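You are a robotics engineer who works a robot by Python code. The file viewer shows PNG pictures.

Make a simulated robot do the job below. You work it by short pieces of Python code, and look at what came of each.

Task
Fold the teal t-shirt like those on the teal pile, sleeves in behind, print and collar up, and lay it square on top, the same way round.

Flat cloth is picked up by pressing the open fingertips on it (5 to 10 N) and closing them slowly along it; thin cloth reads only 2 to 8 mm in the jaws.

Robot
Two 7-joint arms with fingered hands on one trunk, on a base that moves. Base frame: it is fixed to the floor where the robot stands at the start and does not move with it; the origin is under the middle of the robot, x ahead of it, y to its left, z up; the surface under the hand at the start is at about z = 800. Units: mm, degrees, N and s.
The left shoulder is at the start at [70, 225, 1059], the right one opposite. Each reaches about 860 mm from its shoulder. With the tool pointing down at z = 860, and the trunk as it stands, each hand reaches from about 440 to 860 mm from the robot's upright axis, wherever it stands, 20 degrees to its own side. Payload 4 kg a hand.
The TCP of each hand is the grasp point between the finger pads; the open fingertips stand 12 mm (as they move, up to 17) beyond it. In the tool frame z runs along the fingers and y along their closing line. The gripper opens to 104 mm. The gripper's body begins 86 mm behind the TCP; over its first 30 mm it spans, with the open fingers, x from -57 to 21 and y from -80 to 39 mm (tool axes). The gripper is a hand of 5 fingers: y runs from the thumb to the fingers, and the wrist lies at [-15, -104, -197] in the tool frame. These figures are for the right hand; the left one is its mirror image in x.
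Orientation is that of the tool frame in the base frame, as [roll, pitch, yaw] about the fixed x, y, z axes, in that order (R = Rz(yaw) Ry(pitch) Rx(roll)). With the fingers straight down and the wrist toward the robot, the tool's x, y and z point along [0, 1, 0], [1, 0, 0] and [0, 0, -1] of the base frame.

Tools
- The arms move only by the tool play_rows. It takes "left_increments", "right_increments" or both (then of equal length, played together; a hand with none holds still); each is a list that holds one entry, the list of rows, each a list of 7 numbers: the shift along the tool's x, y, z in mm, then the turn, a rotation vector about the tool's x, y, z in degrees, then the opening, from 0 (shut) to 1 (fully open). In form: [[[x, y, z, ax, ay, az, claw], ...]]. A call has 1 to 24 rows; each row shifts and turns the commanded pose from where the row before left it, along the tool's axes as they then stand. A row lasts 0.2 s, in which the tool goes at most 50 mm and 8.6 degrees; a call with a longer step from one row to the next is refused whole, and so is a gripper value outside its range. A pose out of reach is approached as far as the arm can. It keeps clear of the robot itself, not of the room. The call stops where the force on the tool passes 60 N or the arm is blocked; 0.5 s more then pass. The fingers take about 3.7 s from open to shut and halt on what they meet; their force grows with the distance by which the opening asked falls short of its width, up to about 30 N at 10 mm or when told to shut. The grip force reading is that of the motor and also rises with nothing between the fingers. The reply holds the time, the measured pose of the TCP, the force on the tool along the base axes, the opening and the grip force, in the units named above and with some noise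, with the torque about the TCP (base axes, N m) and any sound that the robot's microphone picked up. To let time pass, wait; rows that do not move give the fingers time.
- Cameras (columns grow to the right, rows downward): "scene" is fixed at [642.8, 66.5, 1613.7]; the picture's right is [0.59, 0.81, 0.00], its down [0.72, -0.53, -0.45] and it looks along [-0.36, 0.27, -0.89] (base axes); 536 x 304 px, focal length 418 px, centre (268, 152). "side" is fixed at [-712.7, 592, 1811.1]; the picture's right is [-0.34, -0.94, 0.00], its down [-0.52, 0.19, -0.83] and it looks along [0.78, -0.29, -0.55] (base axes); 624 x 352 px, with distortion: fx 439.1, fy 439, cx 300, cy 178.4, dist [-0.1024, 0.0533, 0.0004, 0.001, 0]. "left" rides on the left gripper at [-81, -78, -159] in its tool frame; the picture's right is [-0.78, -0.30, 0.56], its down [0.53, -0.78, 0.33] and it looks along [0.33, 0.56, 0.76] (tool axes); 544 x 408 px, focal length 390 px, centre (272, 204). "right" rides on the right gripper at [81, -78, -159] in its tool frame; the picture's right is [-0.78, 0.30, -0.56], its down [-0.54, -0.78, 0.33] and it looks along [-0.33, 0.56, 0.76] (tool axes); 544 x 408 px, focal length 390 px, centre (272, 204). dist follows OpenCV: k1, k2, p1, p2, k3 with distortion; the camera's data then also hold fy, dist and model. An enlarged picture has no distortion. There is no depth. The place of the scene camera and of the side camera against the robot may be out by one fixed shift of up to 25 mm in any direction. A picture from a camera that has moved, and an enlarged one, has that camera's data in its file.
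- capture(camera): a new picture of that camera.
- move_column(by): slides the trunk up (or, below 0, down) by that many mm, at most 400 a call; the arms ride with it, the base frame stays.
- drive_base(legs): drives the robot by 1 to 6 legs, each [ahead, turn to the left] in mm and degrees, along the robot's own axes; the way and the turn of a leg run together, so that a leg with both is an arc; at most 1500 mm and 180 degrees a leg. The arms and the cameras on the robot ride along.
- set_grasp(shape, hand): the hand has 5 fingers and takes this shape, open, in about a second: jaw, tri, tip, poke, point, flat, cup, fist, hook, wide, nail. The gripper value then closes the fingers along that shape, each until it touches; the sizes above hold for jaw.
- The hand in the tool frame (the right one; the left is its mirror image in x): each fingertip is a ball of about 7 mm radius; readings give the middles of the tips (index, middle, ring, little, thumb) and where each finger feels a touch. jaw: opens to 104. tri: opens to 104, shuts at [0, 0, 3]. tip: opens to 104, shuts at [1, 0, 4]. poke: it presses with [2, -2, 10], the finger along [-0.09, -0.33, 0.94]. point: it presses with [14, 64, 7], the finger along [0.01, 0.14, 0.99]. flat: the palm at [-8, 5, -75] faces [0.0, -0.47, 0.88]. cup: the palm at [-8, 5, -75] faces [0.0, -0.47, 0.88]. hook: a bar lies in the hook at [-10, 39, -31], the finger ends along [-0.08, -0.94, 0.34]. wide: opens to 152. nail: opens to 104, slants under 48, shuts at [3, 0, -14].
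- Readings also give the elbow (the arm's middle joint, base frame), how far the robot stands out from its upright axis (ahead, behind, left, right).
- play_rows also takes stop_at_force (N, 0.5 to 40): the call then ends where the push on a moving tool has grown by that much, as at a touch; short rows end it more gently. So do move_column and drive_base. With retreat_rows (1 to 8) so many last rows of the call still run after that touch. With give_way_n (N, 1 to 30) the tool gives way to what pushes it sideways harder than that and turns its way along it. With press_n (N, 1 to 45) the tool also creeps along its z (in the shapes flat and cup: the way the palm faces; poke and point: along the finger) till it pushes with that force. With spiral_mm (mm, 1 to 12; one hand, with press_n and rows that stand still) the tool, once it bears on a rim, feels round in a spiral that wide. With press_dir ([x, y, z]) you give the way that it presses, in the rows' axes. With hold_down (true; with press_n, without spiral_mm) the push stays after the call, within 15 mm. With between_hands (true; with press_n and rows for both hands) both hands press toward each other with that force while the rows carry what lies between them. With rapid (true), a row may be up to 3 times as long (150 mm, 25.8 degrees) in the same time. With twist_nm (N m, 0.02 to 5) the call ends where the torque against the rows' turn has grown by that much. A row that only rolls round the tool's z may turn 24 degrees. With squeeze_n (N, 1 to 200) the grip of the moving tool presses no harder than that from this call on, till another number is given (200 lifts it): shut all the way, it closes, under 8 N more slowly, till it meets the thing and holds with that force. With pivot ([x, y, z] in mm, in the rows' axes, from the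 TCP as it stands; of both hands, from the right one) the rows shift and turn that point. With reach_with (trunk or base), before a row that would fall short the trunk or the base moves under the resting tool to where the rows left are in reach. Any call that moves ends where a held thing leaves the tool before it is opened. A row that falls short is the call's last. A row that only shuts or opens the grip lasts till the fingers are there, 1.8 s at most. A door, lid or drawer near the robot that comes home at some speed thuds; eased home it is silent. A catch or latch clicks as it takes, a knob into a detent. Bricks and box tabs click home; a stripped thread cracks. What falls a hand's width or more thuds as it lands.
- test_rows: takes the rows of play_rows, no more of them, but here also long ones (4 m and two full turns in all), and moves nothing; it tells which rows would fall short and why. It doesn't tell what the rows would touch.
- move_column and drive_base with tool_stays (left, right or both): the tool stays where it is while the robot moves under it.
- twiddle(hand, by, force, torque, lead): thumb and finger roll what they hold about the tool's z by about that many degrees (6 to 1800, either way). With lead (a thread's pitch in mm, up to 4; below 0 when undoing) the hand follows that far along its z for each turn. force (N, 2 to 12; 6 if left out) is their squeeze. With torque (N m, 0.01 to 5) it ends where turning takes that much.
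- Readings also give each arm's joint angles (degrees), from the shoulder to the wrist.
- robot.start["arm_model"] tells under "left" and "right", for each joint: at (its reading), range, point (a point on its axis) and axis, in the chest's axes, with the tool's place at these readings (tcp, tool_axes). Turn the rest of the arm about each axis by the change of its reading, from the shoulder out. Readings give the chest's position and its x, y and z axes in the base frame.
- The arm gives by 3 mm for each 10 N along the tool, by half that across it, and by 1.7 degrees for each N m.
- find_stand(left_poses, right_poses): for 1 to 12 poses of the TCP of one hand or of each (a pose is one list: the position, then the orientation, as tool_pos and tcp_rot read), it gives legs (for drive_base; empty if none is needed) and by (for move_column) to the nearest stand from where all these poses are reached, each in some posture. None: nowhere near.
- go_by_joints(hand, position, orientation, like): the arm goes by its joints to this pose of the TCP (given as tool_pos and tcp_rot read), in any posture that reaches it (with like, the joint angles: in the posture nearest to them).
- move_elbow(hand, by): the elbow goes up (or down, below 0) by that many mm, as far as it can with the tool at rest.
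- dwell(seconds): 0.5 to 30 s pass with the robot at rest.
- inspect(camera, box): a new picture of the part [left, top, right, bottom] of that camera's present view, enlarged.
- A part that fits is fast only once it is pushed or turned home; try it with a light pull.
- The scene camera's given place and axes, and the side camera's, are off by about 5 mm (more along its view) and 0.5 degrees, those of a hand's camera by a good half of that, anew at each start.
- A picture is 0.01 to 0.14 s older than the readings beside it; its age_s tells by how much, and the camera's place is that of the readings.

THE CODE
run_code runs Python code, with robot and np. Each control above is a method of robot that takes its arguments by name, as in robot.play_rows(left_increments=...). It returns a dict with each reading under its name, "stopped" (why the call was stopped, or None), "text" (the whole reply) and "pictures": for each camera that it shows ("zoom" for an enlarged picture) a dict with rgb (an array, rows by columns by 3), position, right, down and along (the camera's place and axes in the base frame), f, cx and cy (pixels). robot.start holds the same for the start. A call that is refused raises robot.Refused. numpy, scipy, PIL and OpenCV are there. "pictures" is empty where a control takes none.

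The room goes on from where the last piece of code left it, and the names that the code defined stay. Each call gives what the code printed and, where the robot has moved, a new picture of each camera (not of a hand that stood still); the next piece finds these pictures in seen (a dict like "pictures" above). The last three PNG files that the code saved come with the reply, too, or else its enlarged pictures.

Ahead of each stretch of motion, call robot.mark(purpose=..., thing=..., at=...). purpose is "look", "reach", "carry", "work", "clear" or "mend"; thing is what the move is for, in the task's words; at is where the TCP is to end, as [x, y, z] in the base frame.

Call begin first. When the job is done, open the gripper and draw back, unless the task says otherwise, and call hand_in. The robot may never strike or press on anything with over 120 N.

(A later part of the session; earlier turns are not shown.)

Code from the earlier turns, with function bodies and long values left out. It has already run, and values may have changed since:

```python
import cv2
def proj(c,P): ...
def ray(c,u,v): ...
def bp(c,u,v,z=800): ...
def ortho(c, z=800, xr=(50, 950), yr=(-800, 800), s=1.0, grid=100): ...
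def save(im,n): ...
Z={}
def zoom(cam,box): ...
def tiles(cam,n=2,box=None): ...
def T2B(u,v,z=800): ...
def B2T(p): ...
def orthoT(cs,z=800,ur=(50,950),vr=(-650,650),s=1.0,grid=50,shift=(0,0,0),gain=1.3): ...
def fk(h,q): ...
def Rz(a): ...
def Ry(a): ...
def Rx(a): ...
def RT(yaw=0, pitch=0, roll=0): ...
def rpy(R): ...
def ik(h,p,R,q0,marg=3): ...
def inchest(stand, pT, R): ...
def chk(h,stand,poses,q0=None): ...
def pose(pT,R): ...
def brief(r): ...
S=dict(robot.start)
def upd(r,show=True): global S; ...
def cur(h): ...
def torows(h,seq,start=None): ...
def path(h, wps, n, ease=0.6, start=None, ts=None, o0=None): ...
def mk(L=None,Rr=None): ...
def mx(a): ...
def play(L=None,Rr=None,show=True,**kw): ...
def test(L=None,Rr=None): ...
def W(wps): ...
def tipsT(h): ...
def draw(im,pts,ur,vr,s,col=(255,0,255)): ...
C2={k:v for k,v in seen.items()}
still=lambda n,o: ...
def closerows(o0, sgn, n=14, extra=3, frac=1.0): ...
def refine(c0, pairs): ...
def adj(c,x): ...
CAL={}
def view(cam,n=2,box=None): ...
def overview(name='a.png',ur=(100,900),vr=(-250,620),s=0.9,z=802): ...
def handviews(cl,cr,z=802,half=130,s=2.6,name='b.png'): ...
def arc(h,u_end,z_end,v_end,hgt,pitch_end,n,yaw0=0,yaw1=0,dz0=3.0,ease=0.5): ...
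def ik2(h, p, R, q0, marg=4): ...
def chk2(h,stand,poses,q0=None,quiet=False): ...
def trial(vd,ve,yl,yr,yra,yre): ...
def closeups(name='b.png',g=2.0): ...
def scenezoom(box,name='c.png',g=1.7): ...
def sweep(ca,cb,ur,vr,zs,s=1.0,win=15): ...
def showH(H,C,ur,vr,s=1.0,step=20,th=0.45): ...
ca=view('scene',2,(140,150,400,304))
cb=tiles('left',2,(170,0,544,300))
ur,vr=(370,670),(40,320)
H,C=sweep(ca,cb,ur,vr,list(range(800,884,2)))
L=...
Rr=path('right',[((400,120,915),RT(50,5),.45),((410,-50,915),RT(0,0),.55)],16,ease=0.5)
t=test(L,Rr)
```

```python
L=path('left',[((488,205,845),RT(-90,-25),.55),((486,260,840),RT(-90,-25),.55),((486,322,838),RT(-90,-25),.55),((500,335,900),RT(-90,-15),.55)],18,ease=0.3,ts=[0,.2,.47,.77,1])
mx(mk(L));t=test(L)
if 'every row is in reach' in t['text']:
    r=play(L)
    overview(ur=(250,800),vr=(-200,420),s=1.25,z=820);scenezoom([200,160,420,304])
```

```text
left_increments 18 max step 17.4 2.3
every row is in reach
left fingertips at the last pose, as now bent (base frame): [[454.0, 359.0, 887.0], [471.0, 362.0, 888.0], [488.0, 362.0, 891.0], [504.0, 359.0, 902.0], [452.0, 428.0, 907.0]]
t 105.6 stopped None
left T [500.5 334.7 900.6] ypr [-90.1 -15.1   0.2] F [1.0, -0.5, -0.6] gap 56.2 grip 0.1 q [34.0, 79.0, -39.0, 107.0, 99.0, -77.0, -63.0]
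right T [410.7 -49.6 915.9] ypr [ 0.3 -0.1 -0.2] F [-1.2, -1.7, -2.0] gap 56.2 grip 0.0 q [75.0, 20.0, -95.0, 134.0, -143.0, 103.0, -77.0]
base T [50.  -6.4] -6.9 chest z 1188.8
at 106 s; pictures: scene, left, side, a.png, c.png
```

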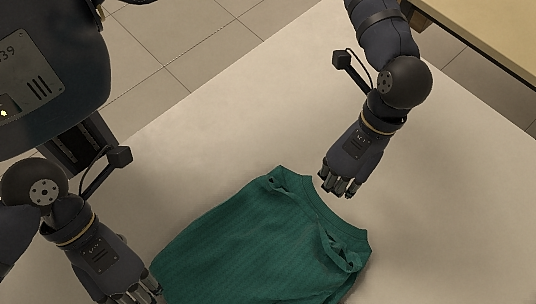

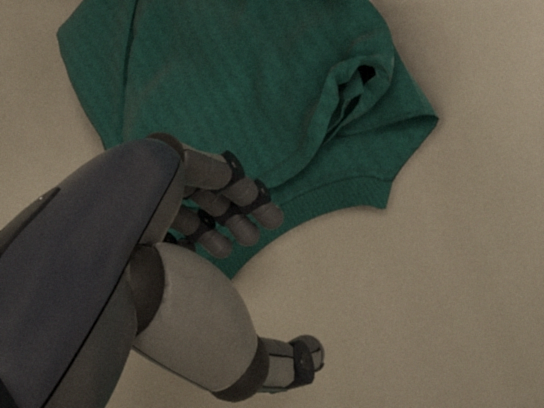

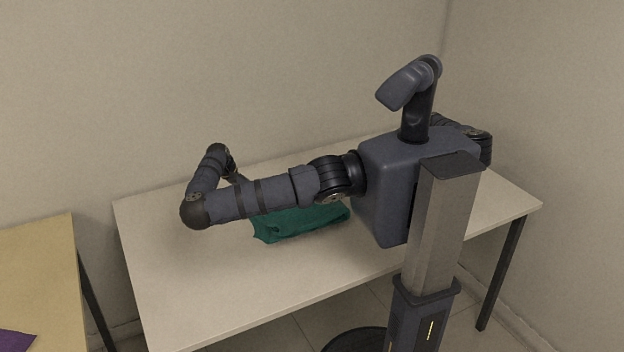

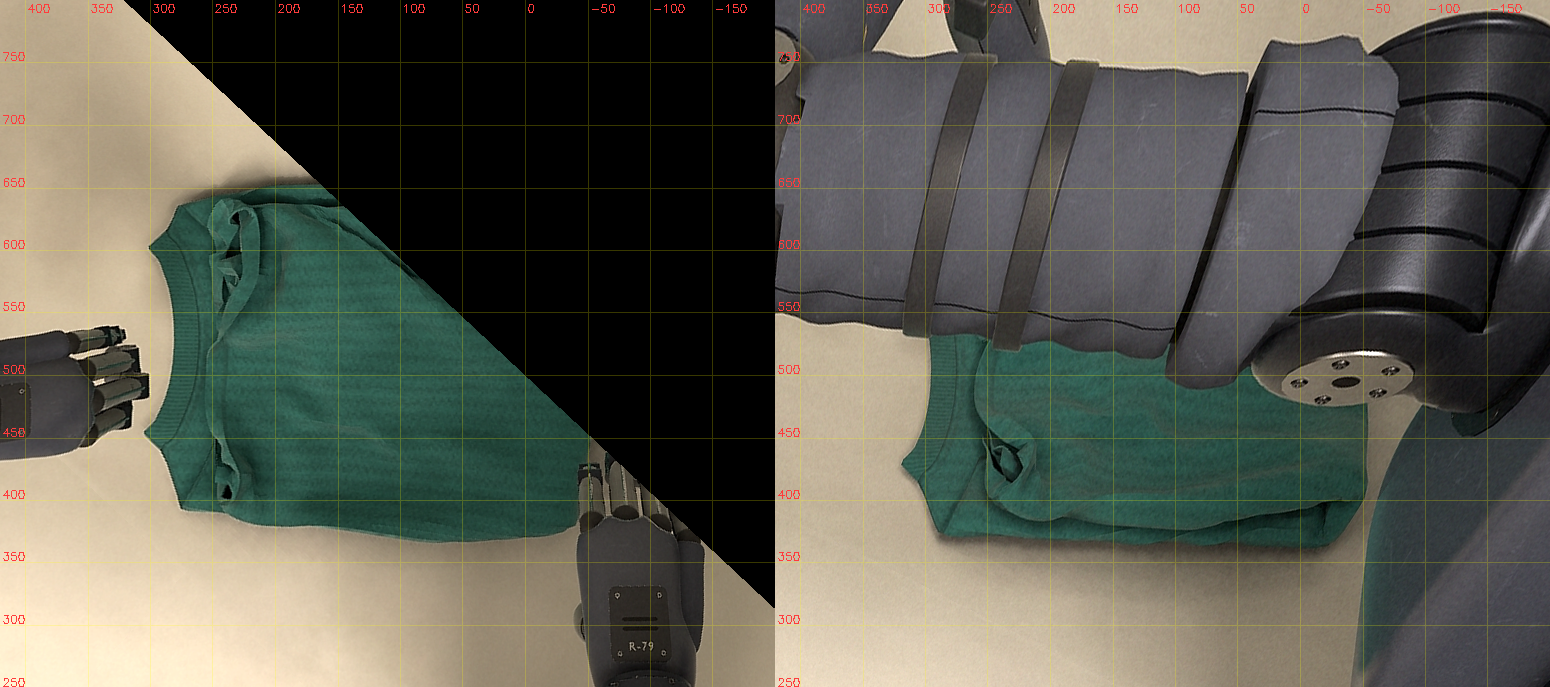

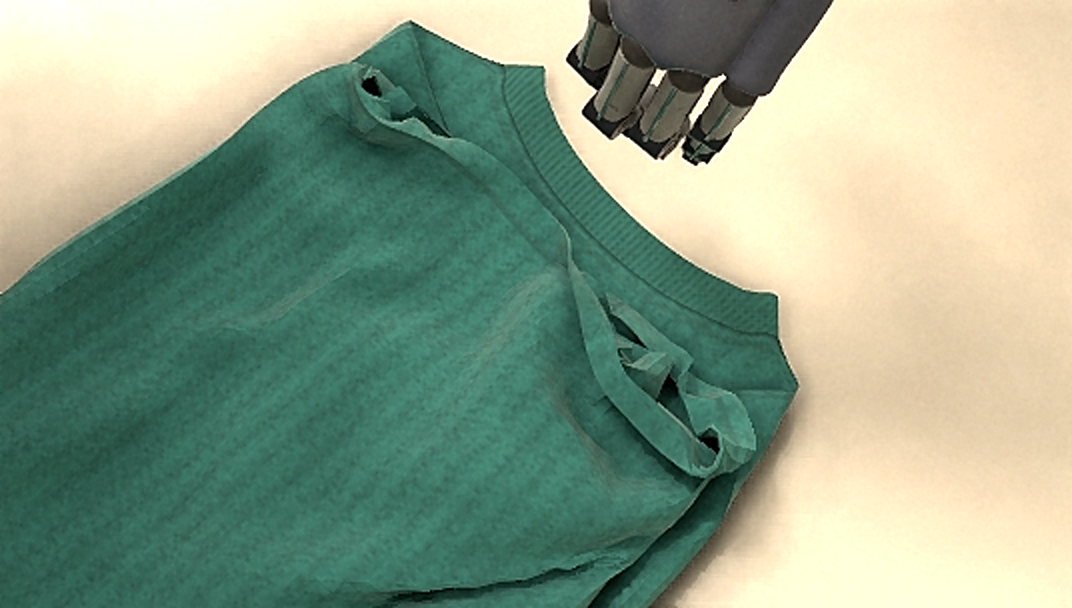

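```python
L=path('left',[((555,265,902),RT(-90,-23),.55),((582,212,885),RT(-90,-25),.55),((584,210,857),RT(-90,-25),.55)],9,ease=0.3)
L2=path('left',[((585,255,847),RT(-90,-25),.55),((586,322,842),RT(-90,-25),.55),((595,325,905),RT(-90,-12),.55)],14,ease=0.3,ts=[0,.3,.7,1],start=(L[-1][0],L[-1][1]))
L=L+L2
mx(mk(L));t=test(L)
if 'every row is in reach' in t['text']:
    r=play(L)
    overview(ur=(250,800),vr=(-200,420),s=1.25,z=820);scenezoom([200,160,420,304])
    save(np.hstack([orthoT(tiles('left',1),z=825,ur=(340,700),vr=(-100,330),s=1.8,grid=20,gain=2),orthoT(tiles('right',1),z=820,ur=(340,700),vr=(-120,200),s=1.8,grid=20,gain=1.7)]),'b.png')
```

```text
left_increments 23 max step 27.6 3.2
every row is in reach
left fingertips at the last pose, as now bent (base frame): [[549.0, 360.0, 894.0], [566.0, 363.0, 894.0], [583.0, 363.0, 897.0], [599.0, 361.0, 909.0], [547.0, 430.0, 910.0]]
t 110.6 stopped None
left T [595.3 324.6 905.7] ypr [-89.9 -12.   -0. ] F [2.2, -0.9, -2.4] gap 56.3 grip 0.0 q [47.0, 61.0, -40.0, 84.0, 93.0, -89.0, -68.0]
right T [410.5 -50.1 915.8] ypr [ 0.3 -0.1 -0.2] F [-1.4, -0.4, -2.9] gap 56.2 grip 0.1 q [75.0, 20.0, -95.0, 134.0, -143.0, 103.0, -77.0]
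base T [50.  -6.4] -6.9 chest z 1189.6
at 111 s; pictures: scene, left, side, a.png, c.png, b.png
```

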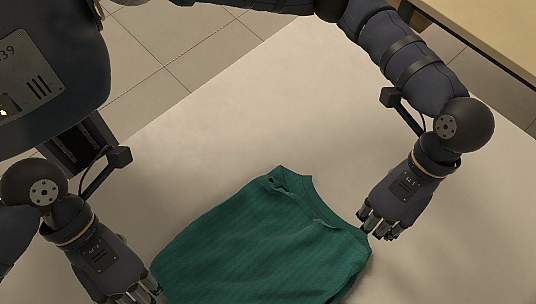

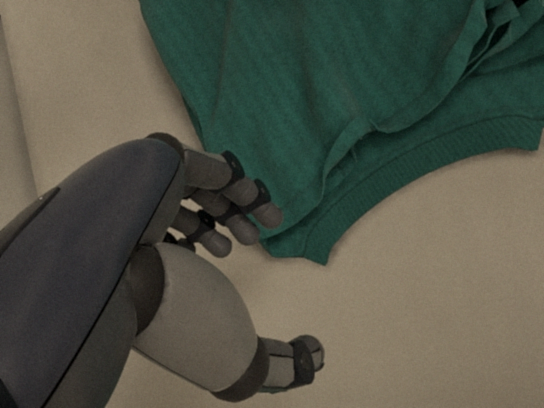

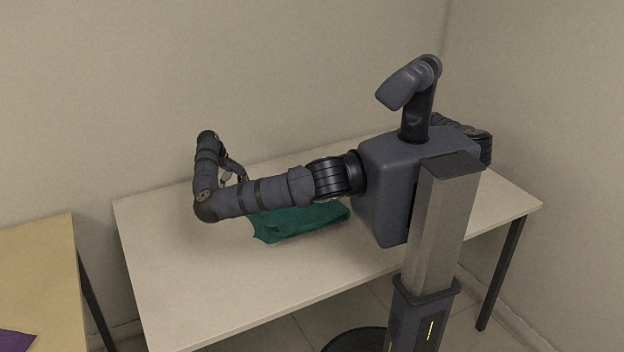

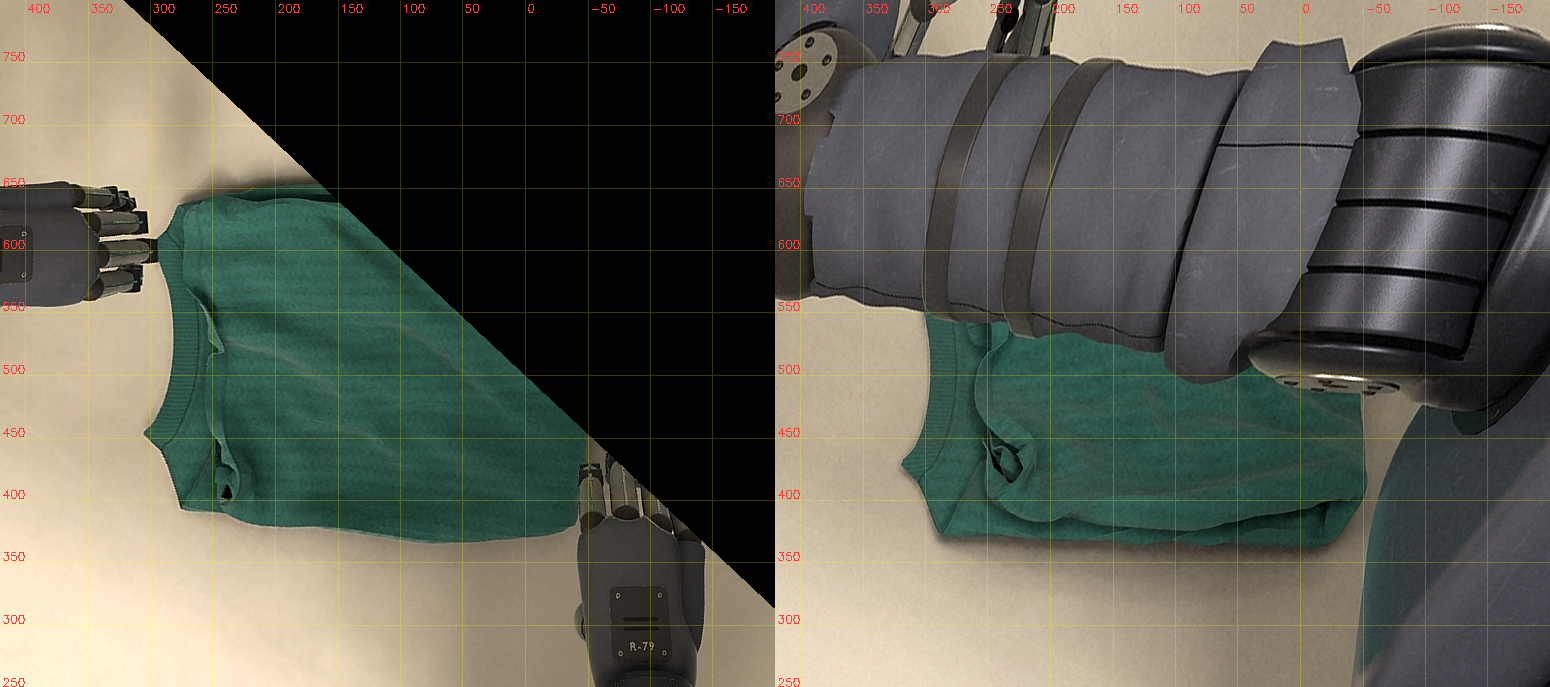

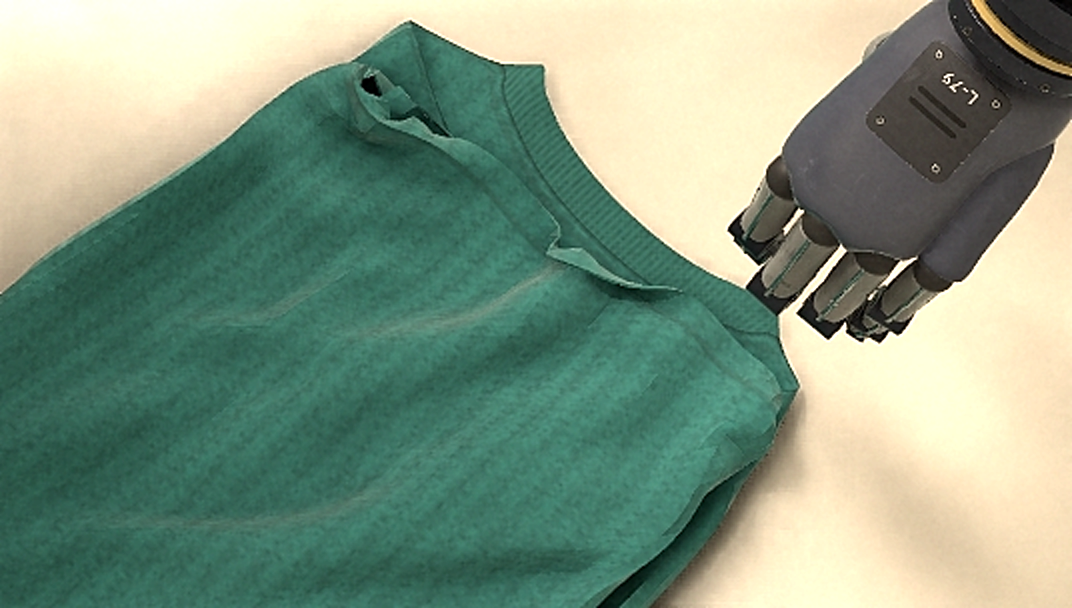

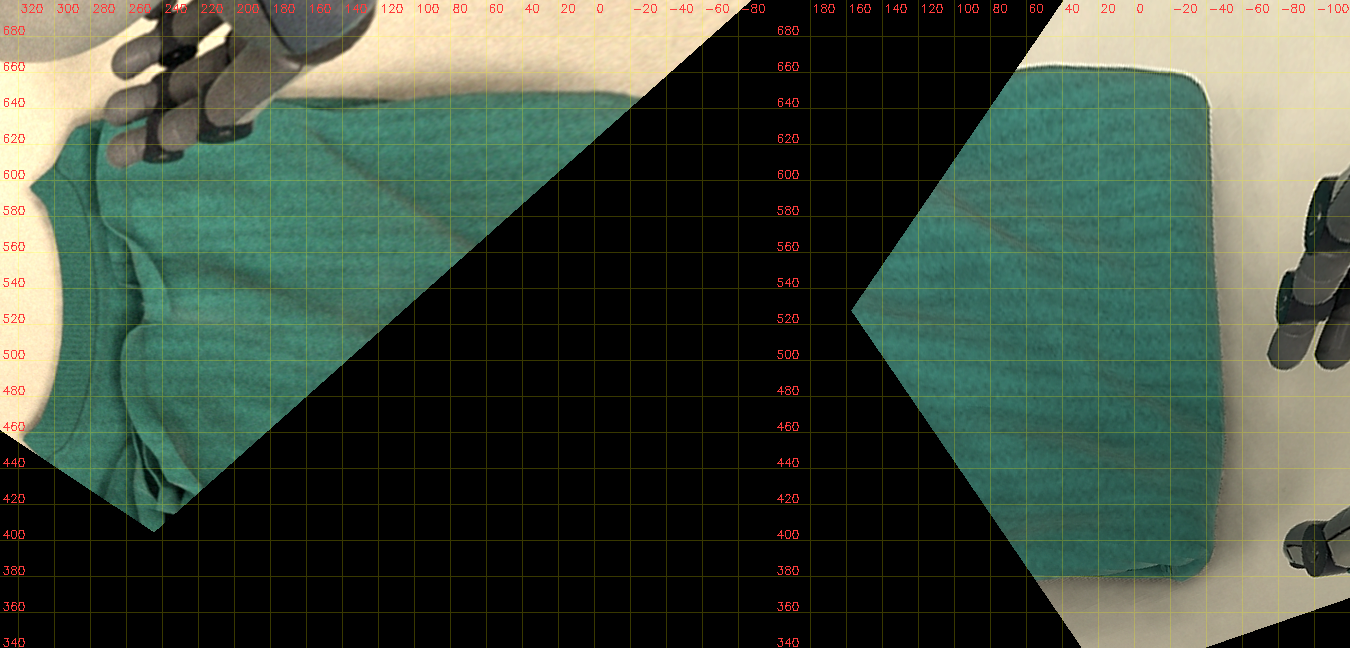

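```python
cp=adj(Z['p7'],CAL['side']);cp2=adj(Z['p5'],CAL['side'])
# pile features seen from side camera and from hand cameras, for height
ims=[orthoT([cp],z=836,ur=(340,760),vr=(-600,-230),s=2.0,grid=20,gain=1.6),orthoT([C2['right']],z=836,ur=(340,760),vr=(-600,-230),s=2.0,grid=20,gain=1.6)]
save(np.hstack(ims),'a.png')
def emul(stand,wps):
    # express table poses as if the robot stood at stand
    b=S['robot x, y, heading'];c0=np.array([b[0],b[1],S['chest position'][2]]);Rc=Rz(b[2]);out=[]
    for pT,R,o in wps:
        p,Rr=inchest(stand,pT,R);out.append((Rc@p+c0,Rc@Rr,o))
    return out
def tt(L,Rr):
    t=robot.test_rows(**mk(L,Rr));print([l for l in t['text'].split('\n') if 'fingertips' not in l])
def pair(cu,cv,z,rot,pitch,toe=15,d=105,o=0):
    # rot=0: laid on pile (left hand toward +v); rot=-90: at pick-up
    a=np.radians(rot);e=np.array([-np.sin(a),np.cos(a)])
    return ((cu+d*e[0],cv+d*e[1],z),RT(rot-toe,pitch),o),((cu-d*e[0],cv-d*e[1],z),RT(rot+toe,pitch),o)
def both(ps): return [p[0] for p in ps],[p[1] for p in ps]
here=(50,-6.4,-6.9,1189.6);hi=(50,-6.4,-6.9,1340);there=(0,-250,-10,1340)
A=both([pair(515,-35,880,-90,-10,o=.5),pair(515,-35,816,-90,-10,o=.5),pair(515,-15,815,-90,-10)])
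B=both([pair(515,0,1000,-90,-5),pair(515,20,1150,-90,0),pair(520,0,1200,-60,5),pair(525,-40,1205,-30,10),pair(530,-60,1205,-7,15)])
Cc=both([pair(560,-380,1205,0,15),pair(735,-400,1205,2,15),pair(740,-400,1145,2,15),pair(600,-405,1020,2,22),pair(480,-409,920,2,30),pair(395,-412,868,2,40),pair(340,-412,868,2,40,o=.3),pair(300,-412,950,2,20,o=.5)])
L0=W([((605,120,905),RT(-100,-10),.5)]);R0_=W([((410,-45,900),RT(-40,-5),.5)])
tt(L0+W(A[0]),R0_+W(A[1]))
tt(L0+W(A[0])+emul(hi,B[0]),R0_+W(A[1])+emul(hi,B[1]))
tt(L0+W(A[0])+emul(hi,B[0])+emul(there,Cc[0]),R0_+W(A[1])+emul(hi,B[1])+emul(there,Cc[1]))
```

```text
['every row is in reach']
['every row is in reach']
['every row is in reach']
at 111 s; pictures: scene, side, a.png
```

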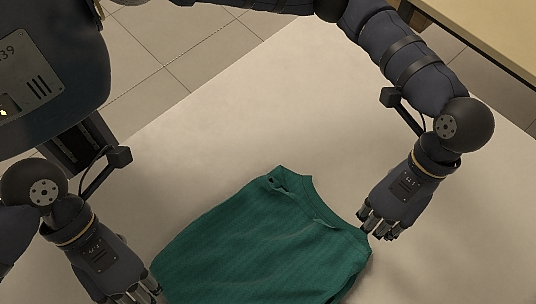

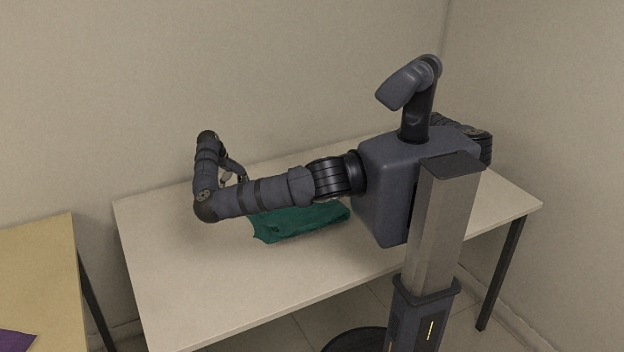

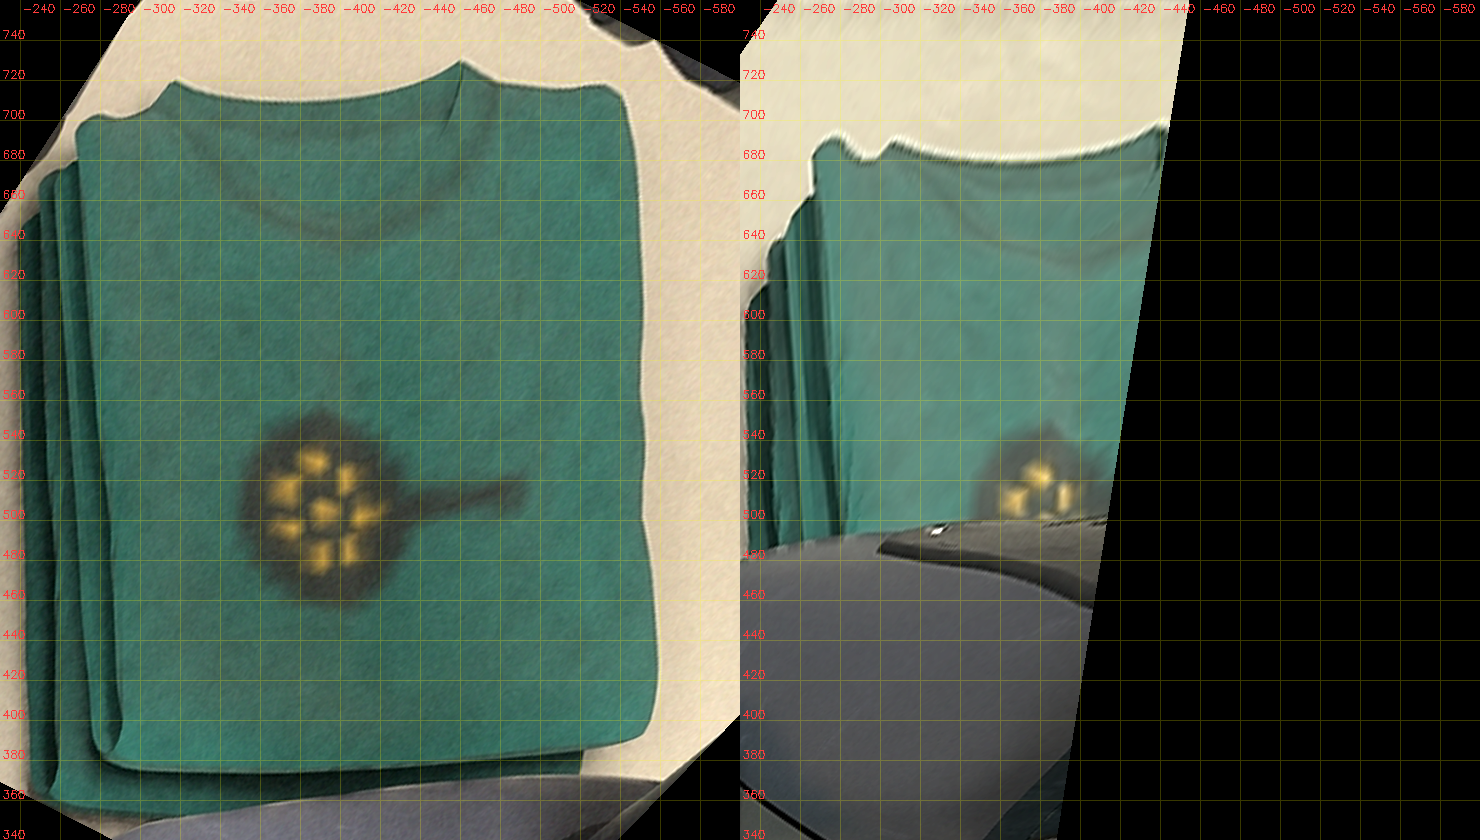

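```python
robot.mark(purpose='reach',thing='crease corners of the folded teal t-shirt',at=T2B(620,-35,817).tolist())
L=path('left',[((612,120,905),RT(-98,-10),.5),((620,-20,880),RT(-104,-10),.45),((620,-35,853),RT(-105,-10),.45)],16,ease=0.6)
Rr=path('right',[((410,-45,905),RT(-45,-6),.5),((410,-36,878),RT(-71,-10),.45),((410,-35,853),RT(-75,-10),.45)],16,ease=0.6)
mx(mk(L,Rr));t=test(L,Rr)
if 'every row is in reach' in t['text']:
    r=play(L,Rr)
    print(np.round(tipsT('left')),np.round(tipsT('right')))
    handviews((570,-40),(460,-40),z=820,half=120,s=2.7)
```

```text
left_increments 16 max step 33.7 1.3
right_increments 16 max step 15.3 6.4
every row is in reach
left fingertips at the last pose, as now bent (base frame): [[609.0, 8.0, 841.0], [626.0, 6.0, 841.0], [642.0, 2.0, 845.0], [657.0, -4.0, 856.0], [625.0, 78.0, 855.0]]
right fingertips at the last pose, as now bent (base frame): [[430.0, -14.0, 843.0], [414.0, -20.0, 843.0], [398.0, -27.0, 847.0], [387.0, -37.0, 858.0], [398.0, 48.0, 856.0]]
t 114.3 stopped None
left T [619.9 -34.9 851.2] ypr [-105.   -10.3   -0.3] F [1.8, -0.2, -0.7] gap 47.2 grip 0.0 q [59.0, 15.0, -58.0, 68.0, 76.0, -83.0, -56.0]
right T [410.5 -35.8 853.1] ypr [-75.2 -10.   -0.1] F [1.9, -5.1, 0.7] gap 47.0 grip 0.1 q [85.0, 2.0, -108.0, 108.0, -102.0, 101.0, -3.0]
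base T [50.  -6.4] -6.9 chest z 1188.6
[[606. -63. 842.]
 [623. -66. 842.]
 [640. -71. 845.]
 [652. -80. 857.]
 [628.  -5. 853.]] [[425. -63. 844.]
 [407. -68. 843.]
 [392. -74. 848.]
 [379. -81. 859.]
 [404.  -6. 855.]]
at 114 s; pictures: scene, right, left, side, b.png
```

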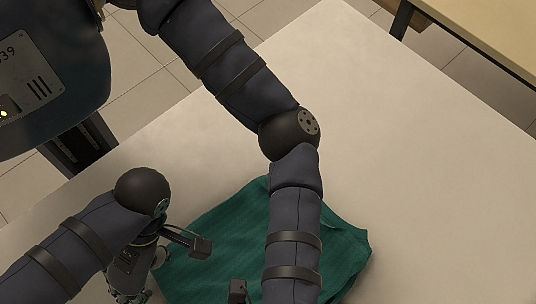

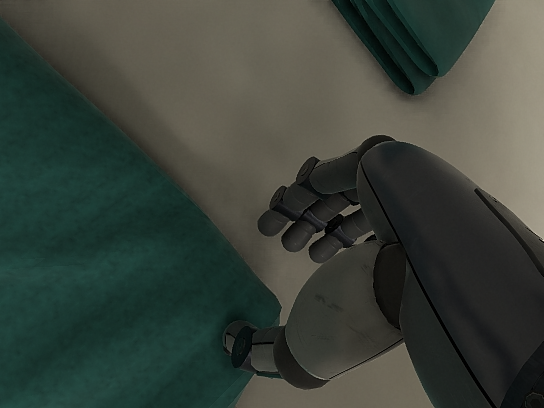

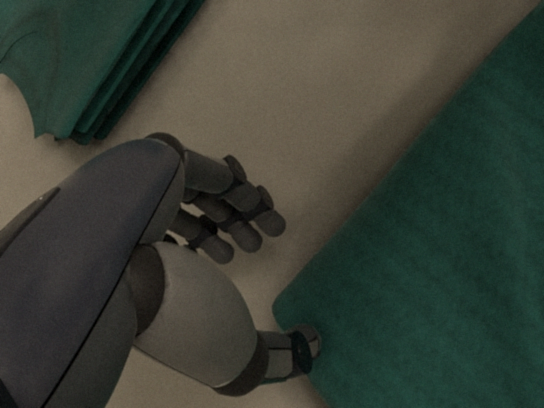

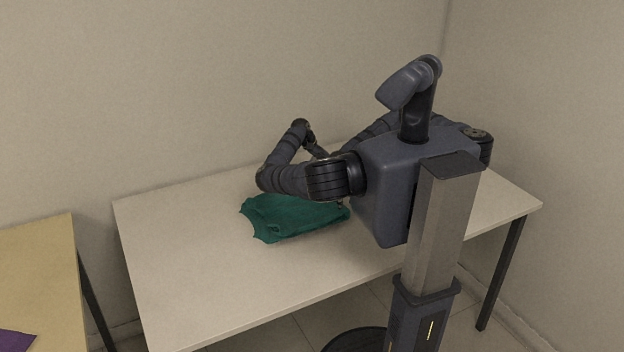

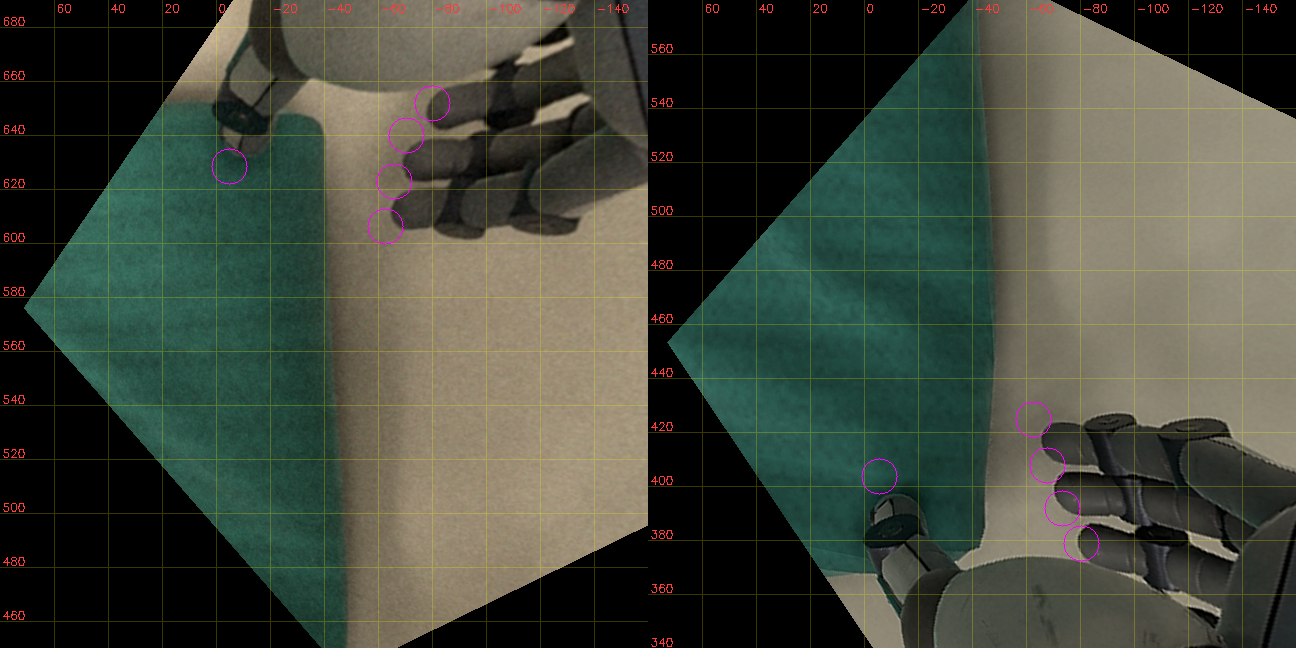

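```python
L=path('left',[((620,-32,821),RT(-105,-5),.45)],4)
Rr=path('right',[((409,-35,821),RT(-75,-5),.45)],4)
r=play(L,Rr)
r=upd(robot.play_rows(left_increments=still(5,.45),right_increments=still(5,.45),press_n=7,press_dir=[0,0.087,0.996]))
print(np.round(tipsT('left'),1),np.round(tipsT('right'),1))
print([l for l in r['text'].split('\n') if 'touch' in l or 'feel' in l])
closeups()
```

```text
t 115.5 stopped None
left T [620.4 -31.4 821.1] ypr [-104.9   -4.7    0.3] F [1.1, -0.7, 0.3] gap 47.2 grip 0.0 q [55.0, 16.0, -55.0, 66.0, 78.0, -79.0, -63.0]
right T [408.5 -33.8 821.4] ypr [-75.1  -5.3   0. ] F [2.8, -3.0, 3.1] gap 47.2 grip 0.1 q [79.0, -2.0, -110.0, 103.0, -107.0, 105.0, -3.0]
base T [50.  -6.4] -6.9 chest z 1189.7
t 116.9 stopped None
left T [620.  -32.3 814.9] ypr [-104.9   -5.     0.5] F [2.2, -0.5, 5.7] gap 47.3 grip 0.1 q [55.0, 16.0, -56.0, 65.0, 78.0, -78.0, -63.0]
right T [408.2 -33.5 818.4] ypr [-75.1  -5.4   0.1] F [-0.9, -3.5, 5.7] gap 47.2 grip 0.0 q [79.0, -2.0, -111.0, 103.0, -108.0, 105.0, -3.0]
base T [50.  -6.4] -6.9 chest z 1189.7
[[606.7 -59.5 808.1]
 [622.9 -64.1 808.2]
 [639.8 -68.4 811.4]
 [651.9 -76.9 824.4]
 [629.1  -1.8 814.3]] [[422.5 -61.  811.2]
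 [405.3 -66.4 811.1]
 [389.4 -71.7 815.3]
 [376.4 -77.9 827. ]
 [399.9  -2.  818.9]]
['left_touch: [[-10.3, 32.2, 12.4], -, -, -, -]']
at 117 s; pictures: scene, right, left, side, b.png
```

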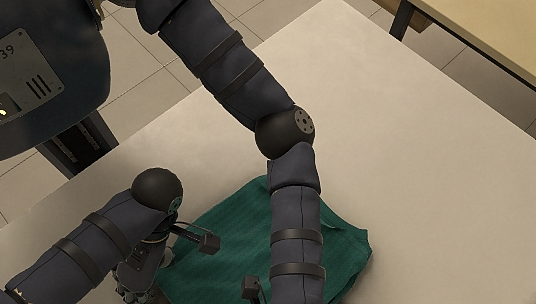

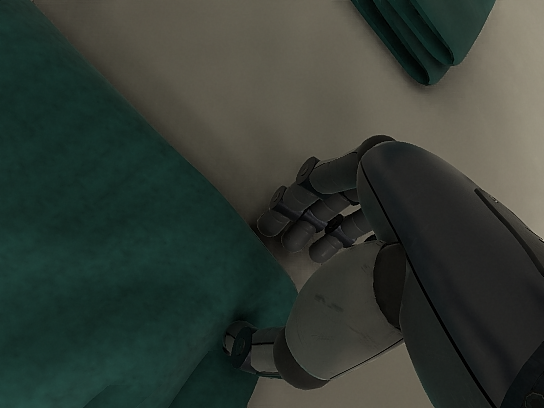

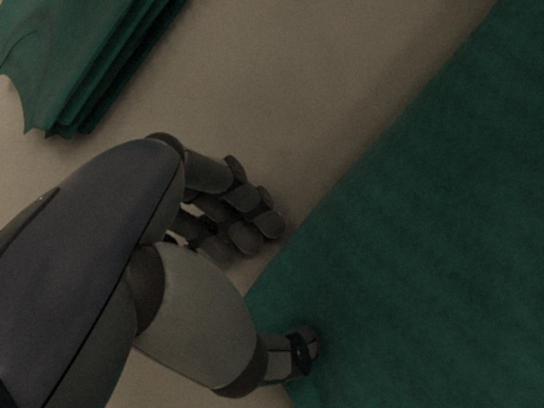

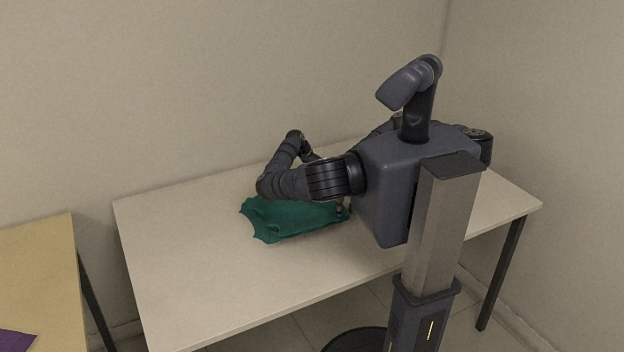

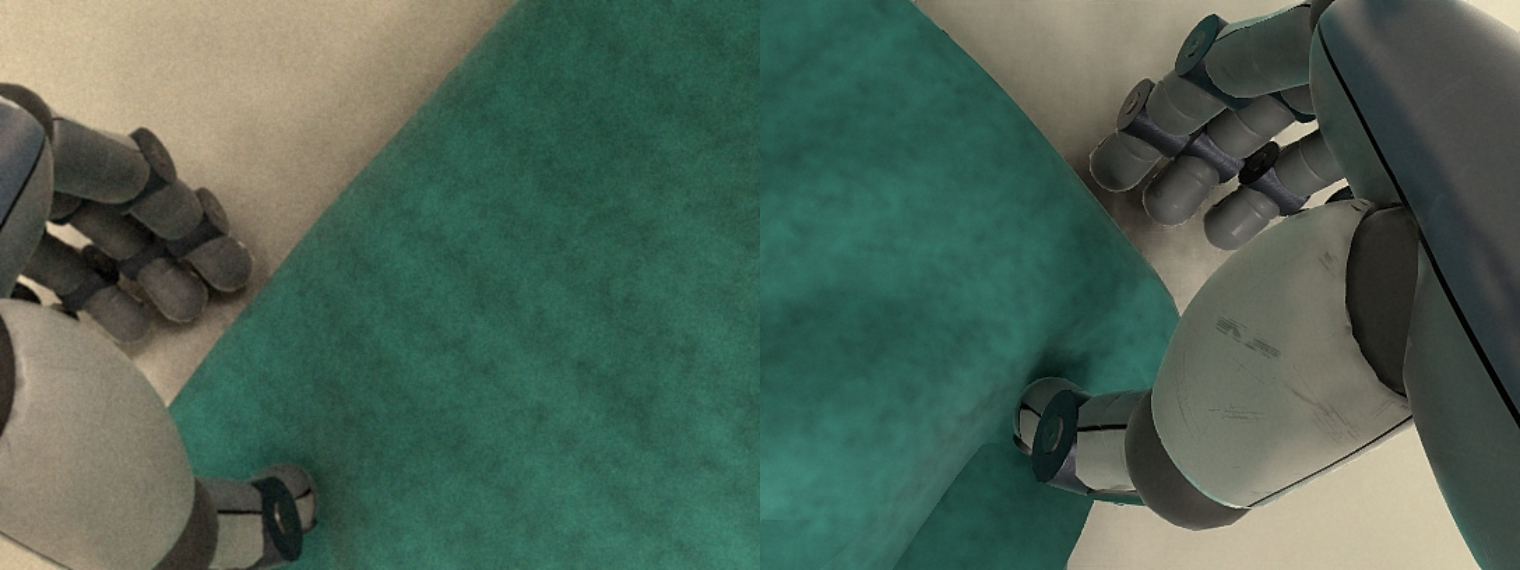

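```python
r=upd(robot.play_rows(right_increments=[[[0,0.1,1.5,0,0,0,.45]]*2+[[0,0,0,0,0,0,.45]]*2],left_increments=still(4,.45),press_n=8,press_dir=[0,0.087,0.996]))
def scoop(h,yaw,n=12):
    p,R=cur(h);fw=Rz(7+yaw)@np.array([1,0,0.]);out=[]
    for i in range(1,n+1):
        a=i/n;out.append((p-fw*19*a+np.array([0,0,0.5*a]),RT(yaw,-5-11*a),.45*(1-a)))
    return out+[out[-1]]*2
if S['right_tool_pos'][2]<816.5:
    r=play(scoop('left',-105),scoop('right',-75),press_n=7)
    print(np.round(tipsT('left'),1),np.round(tipsT('right'),1))
    print([l for l in r['text'].split('\n') if 'touch' in l or 'feel' in l])
    closeups();overview(ur=(250,800),vr=(-200,420),s=1.25,z=815)
```

```text
t 118.2 stopped None
left T [620.3 -32.2 815. ] ypr [-105.    -5.1    0.6] F [3.2, 0.5, 7.8] gap 47.0 grip 0.1 q [55.0, 16.0, -56.0, 65.0, 78.0, -78.0, -63.0]
right T [408.2 -33.3 816.9] ypr [-75.1  -5.6   0.2] F [0.5, -4.5, 8.5] gap 47.2 grip 0.0 q [79.0, -2.0, -111.0, 103.0, -108.0, 104.0, -3.0]
base T [50.  -6.4] -6.9 chest z 1189.7
at 118 s; pictures: scene, side
```

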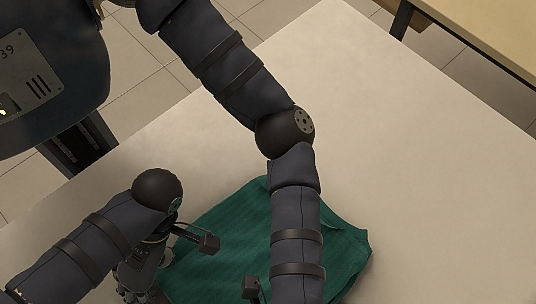

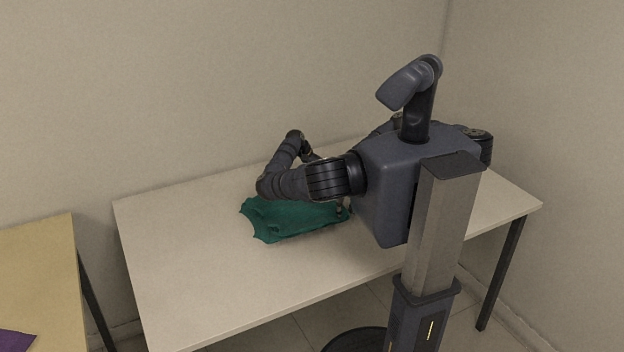

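```python
def scoop(h,yaw,dp,n=12):
    p,R=cur(h);fw=Rz(7+yaw)@np.array([1,0,0.]);out=[]
    for i in range(1,n+1):
        a=i/n;out.append((p-fw*19*a,RT(yaw,-5-dp*a),.45*(1-a)))
    return out+[out[-1]]*2
r=play(scoop('left',-105,11),scoop('right',-75,15),press_n=7)
print(np.round(tipsT('left'),1),np.round(tipsT('right'),1))
print([l for l in r['text'].split('\n') if 'touch' in l or 'feel' in l])
closeups();overview(ur=(250,800),vr=(-200,420),s=1.25,z=815)
```

```text
t 121.6 stopped None
left T [623.4 -15.  815.5] ypr [-105.4  -15.7   -0.5] F [0.1, -0.8, 7.9] gap 8.3 grip 29.8 q [58.0, 15.0, -60.0, 65.0, 72.0, -82.0, -58.0]
right T [403.6 -16.4 817. ] ypr [-75.  -19.4  -0.3] F [2.1, -6.2, 4.8] gap 5.8 grip 29.9 q [77.0, 6.0, -107.0, 107.0, -109.0, 95.0, -6.0]
base T [50.  -6.4] -6.9 chest z 1189.7
[[615.  -24.9 808.7]
 [632.4 -28.1 808.3]
 [647.9 -28.4 813. ]
 [661.7 -36.9 824.9]
 [621.7  -9.7 816.5]] [[420.  -19.3 809.7]
 [395.2 -29.1 809. ]
 [378.5 -28.2 813.7]
 [364.2 -37.4 825.9]
 [406.1 -11.8 818.6]]
['left_touch: [[-8.9, 13.4, 11.8], -, -, -, -]']
at 122 s; pictures: scene, right, left, side, b.png, a.png
```

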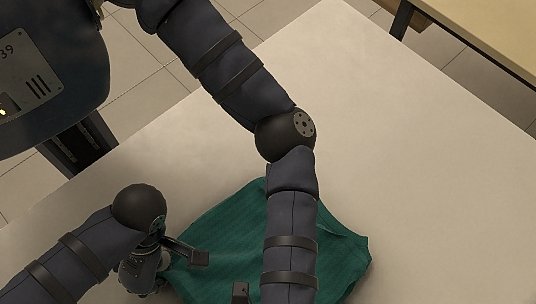

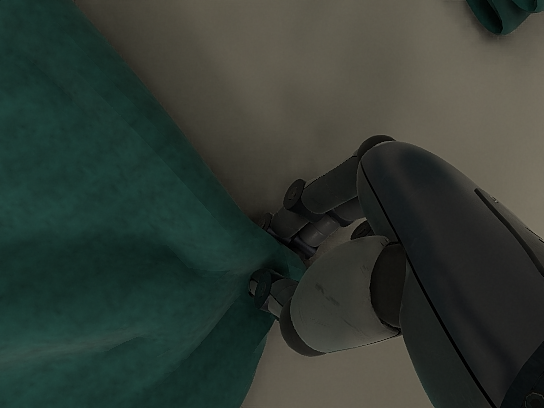

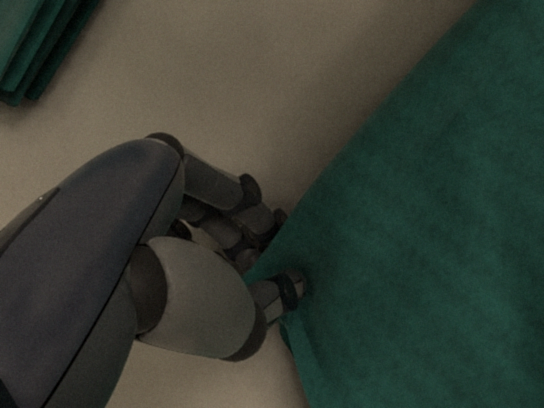

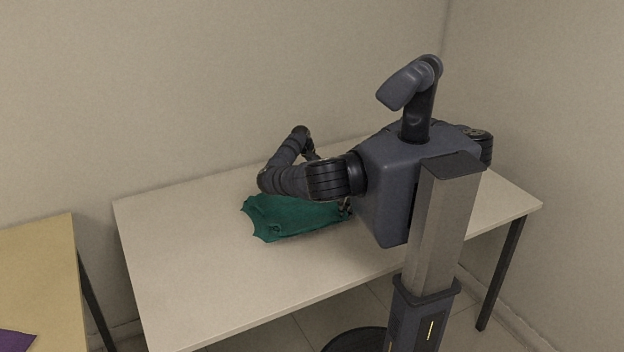

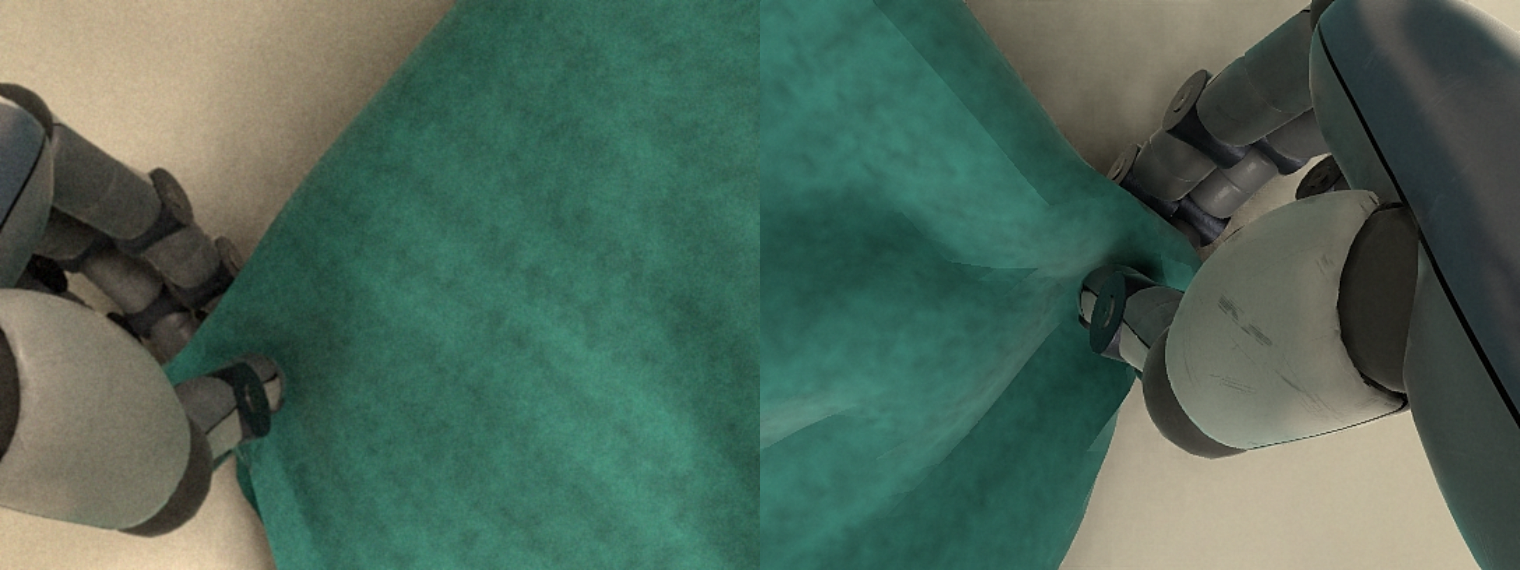

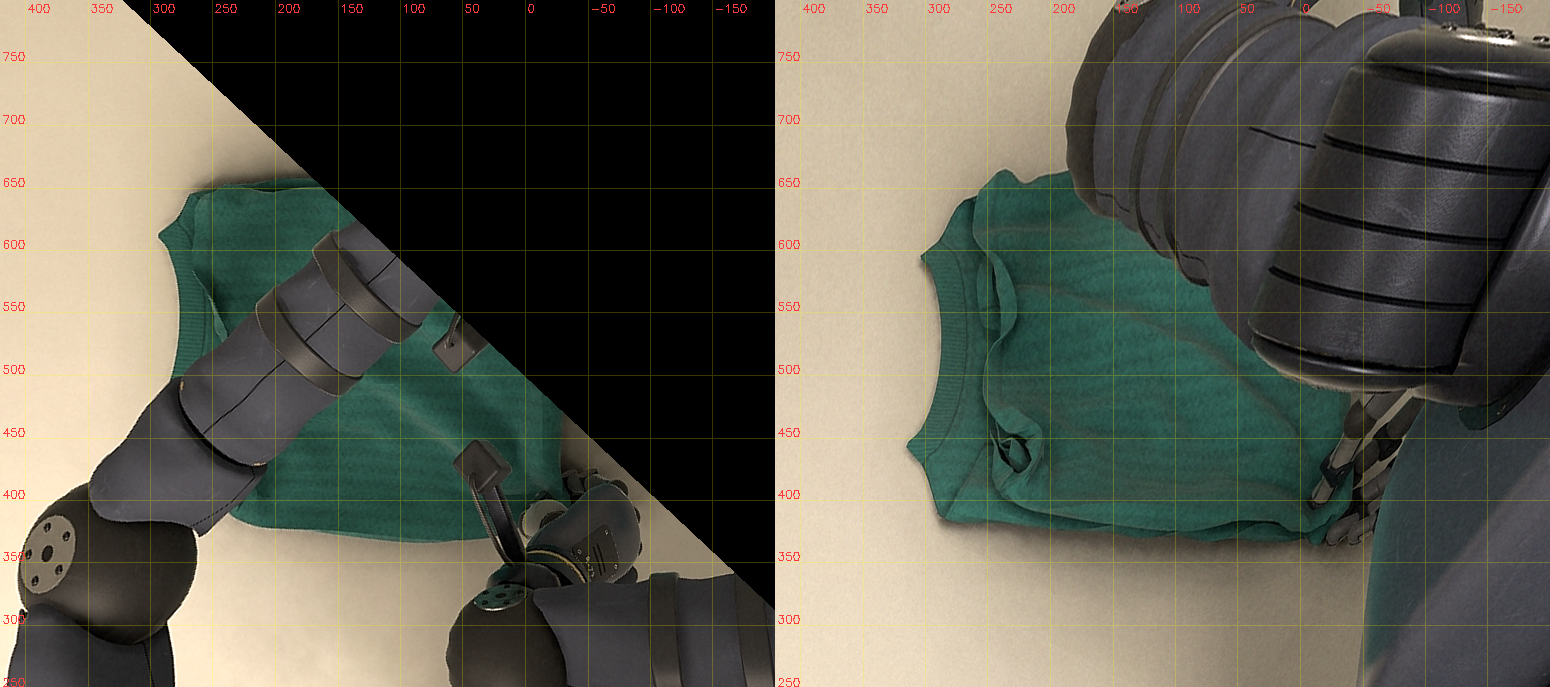

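```python
robot.mark(purpose='carry',thing='folded teal t-shirt to the teal pile',at=T2B(400,-305,865).tolist())
L=path('left',[((623.4,-10,900),RT(-105,-14),0),((623.4,25,1055),RT(-105,-4),0)],14,ease=0.7)
Rr=path('right',[((403.6,-11,900),RT(-75,-16),0),((403.6,24,1055),RT(-75,-4),0)],14,ease=0.7)
mx(mk(L,Rr));t=test(L,Rr)
if 'every row is in reach' in t['text']:
    r=play(L,Rr)
    closeups();z=zoom('side',[240,110,400,250]);save(np.clip(z['rgb']*1.5,0,255).astype('u1'),'a.png')
```

```text
left_increments 14 max step 24.1 1.5
right_increments 14 max step 24.0 1.8
every row is in reach
left fingertips at the last pose, as now bent (base frame): [[606.0, 92.0, 1046.0], [626.0, 90.0, 1046.0], [643.0, 93.0, 1049.0], [658.0, 89.0, 1062.0], [612.0, 108.0, 1050.0]]
right fingertips at the last pose, as now bent (base frame): [[409.0, 66.0, 1048.0], [393.0, 59.0, 1048.0], [374.0, 57.0, 1052.0], [361.0, 51.0, 1065.0], [396.0, 76.0, 1053.0]]
t 125.7 stopped None
left T [ 624.4   26.2 1050.2] ypr [-1.047e+02 -4.100e+00  1.000e-01] F [1.0, -1.3, -2.1] gap 2.3 grip 30.2 q [72.0, 23.0, -45.0, 76.0, 89.0, -101.0, -50.0]
right T [ 404.    23.8 1053.2] ypr [-75.1  -4.2  -0. ] F [2.4, -5.0, 1.1] gap 2.2 grip 30.2 q [114.0, -10.0, -95.0, 99.0, -72.0, 110.0, -6.0]
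base T [50.  -6.4] -6.9 chest z 1189.3
at 126 s; pictures: scene, right, left, side, b.png, a.png
```

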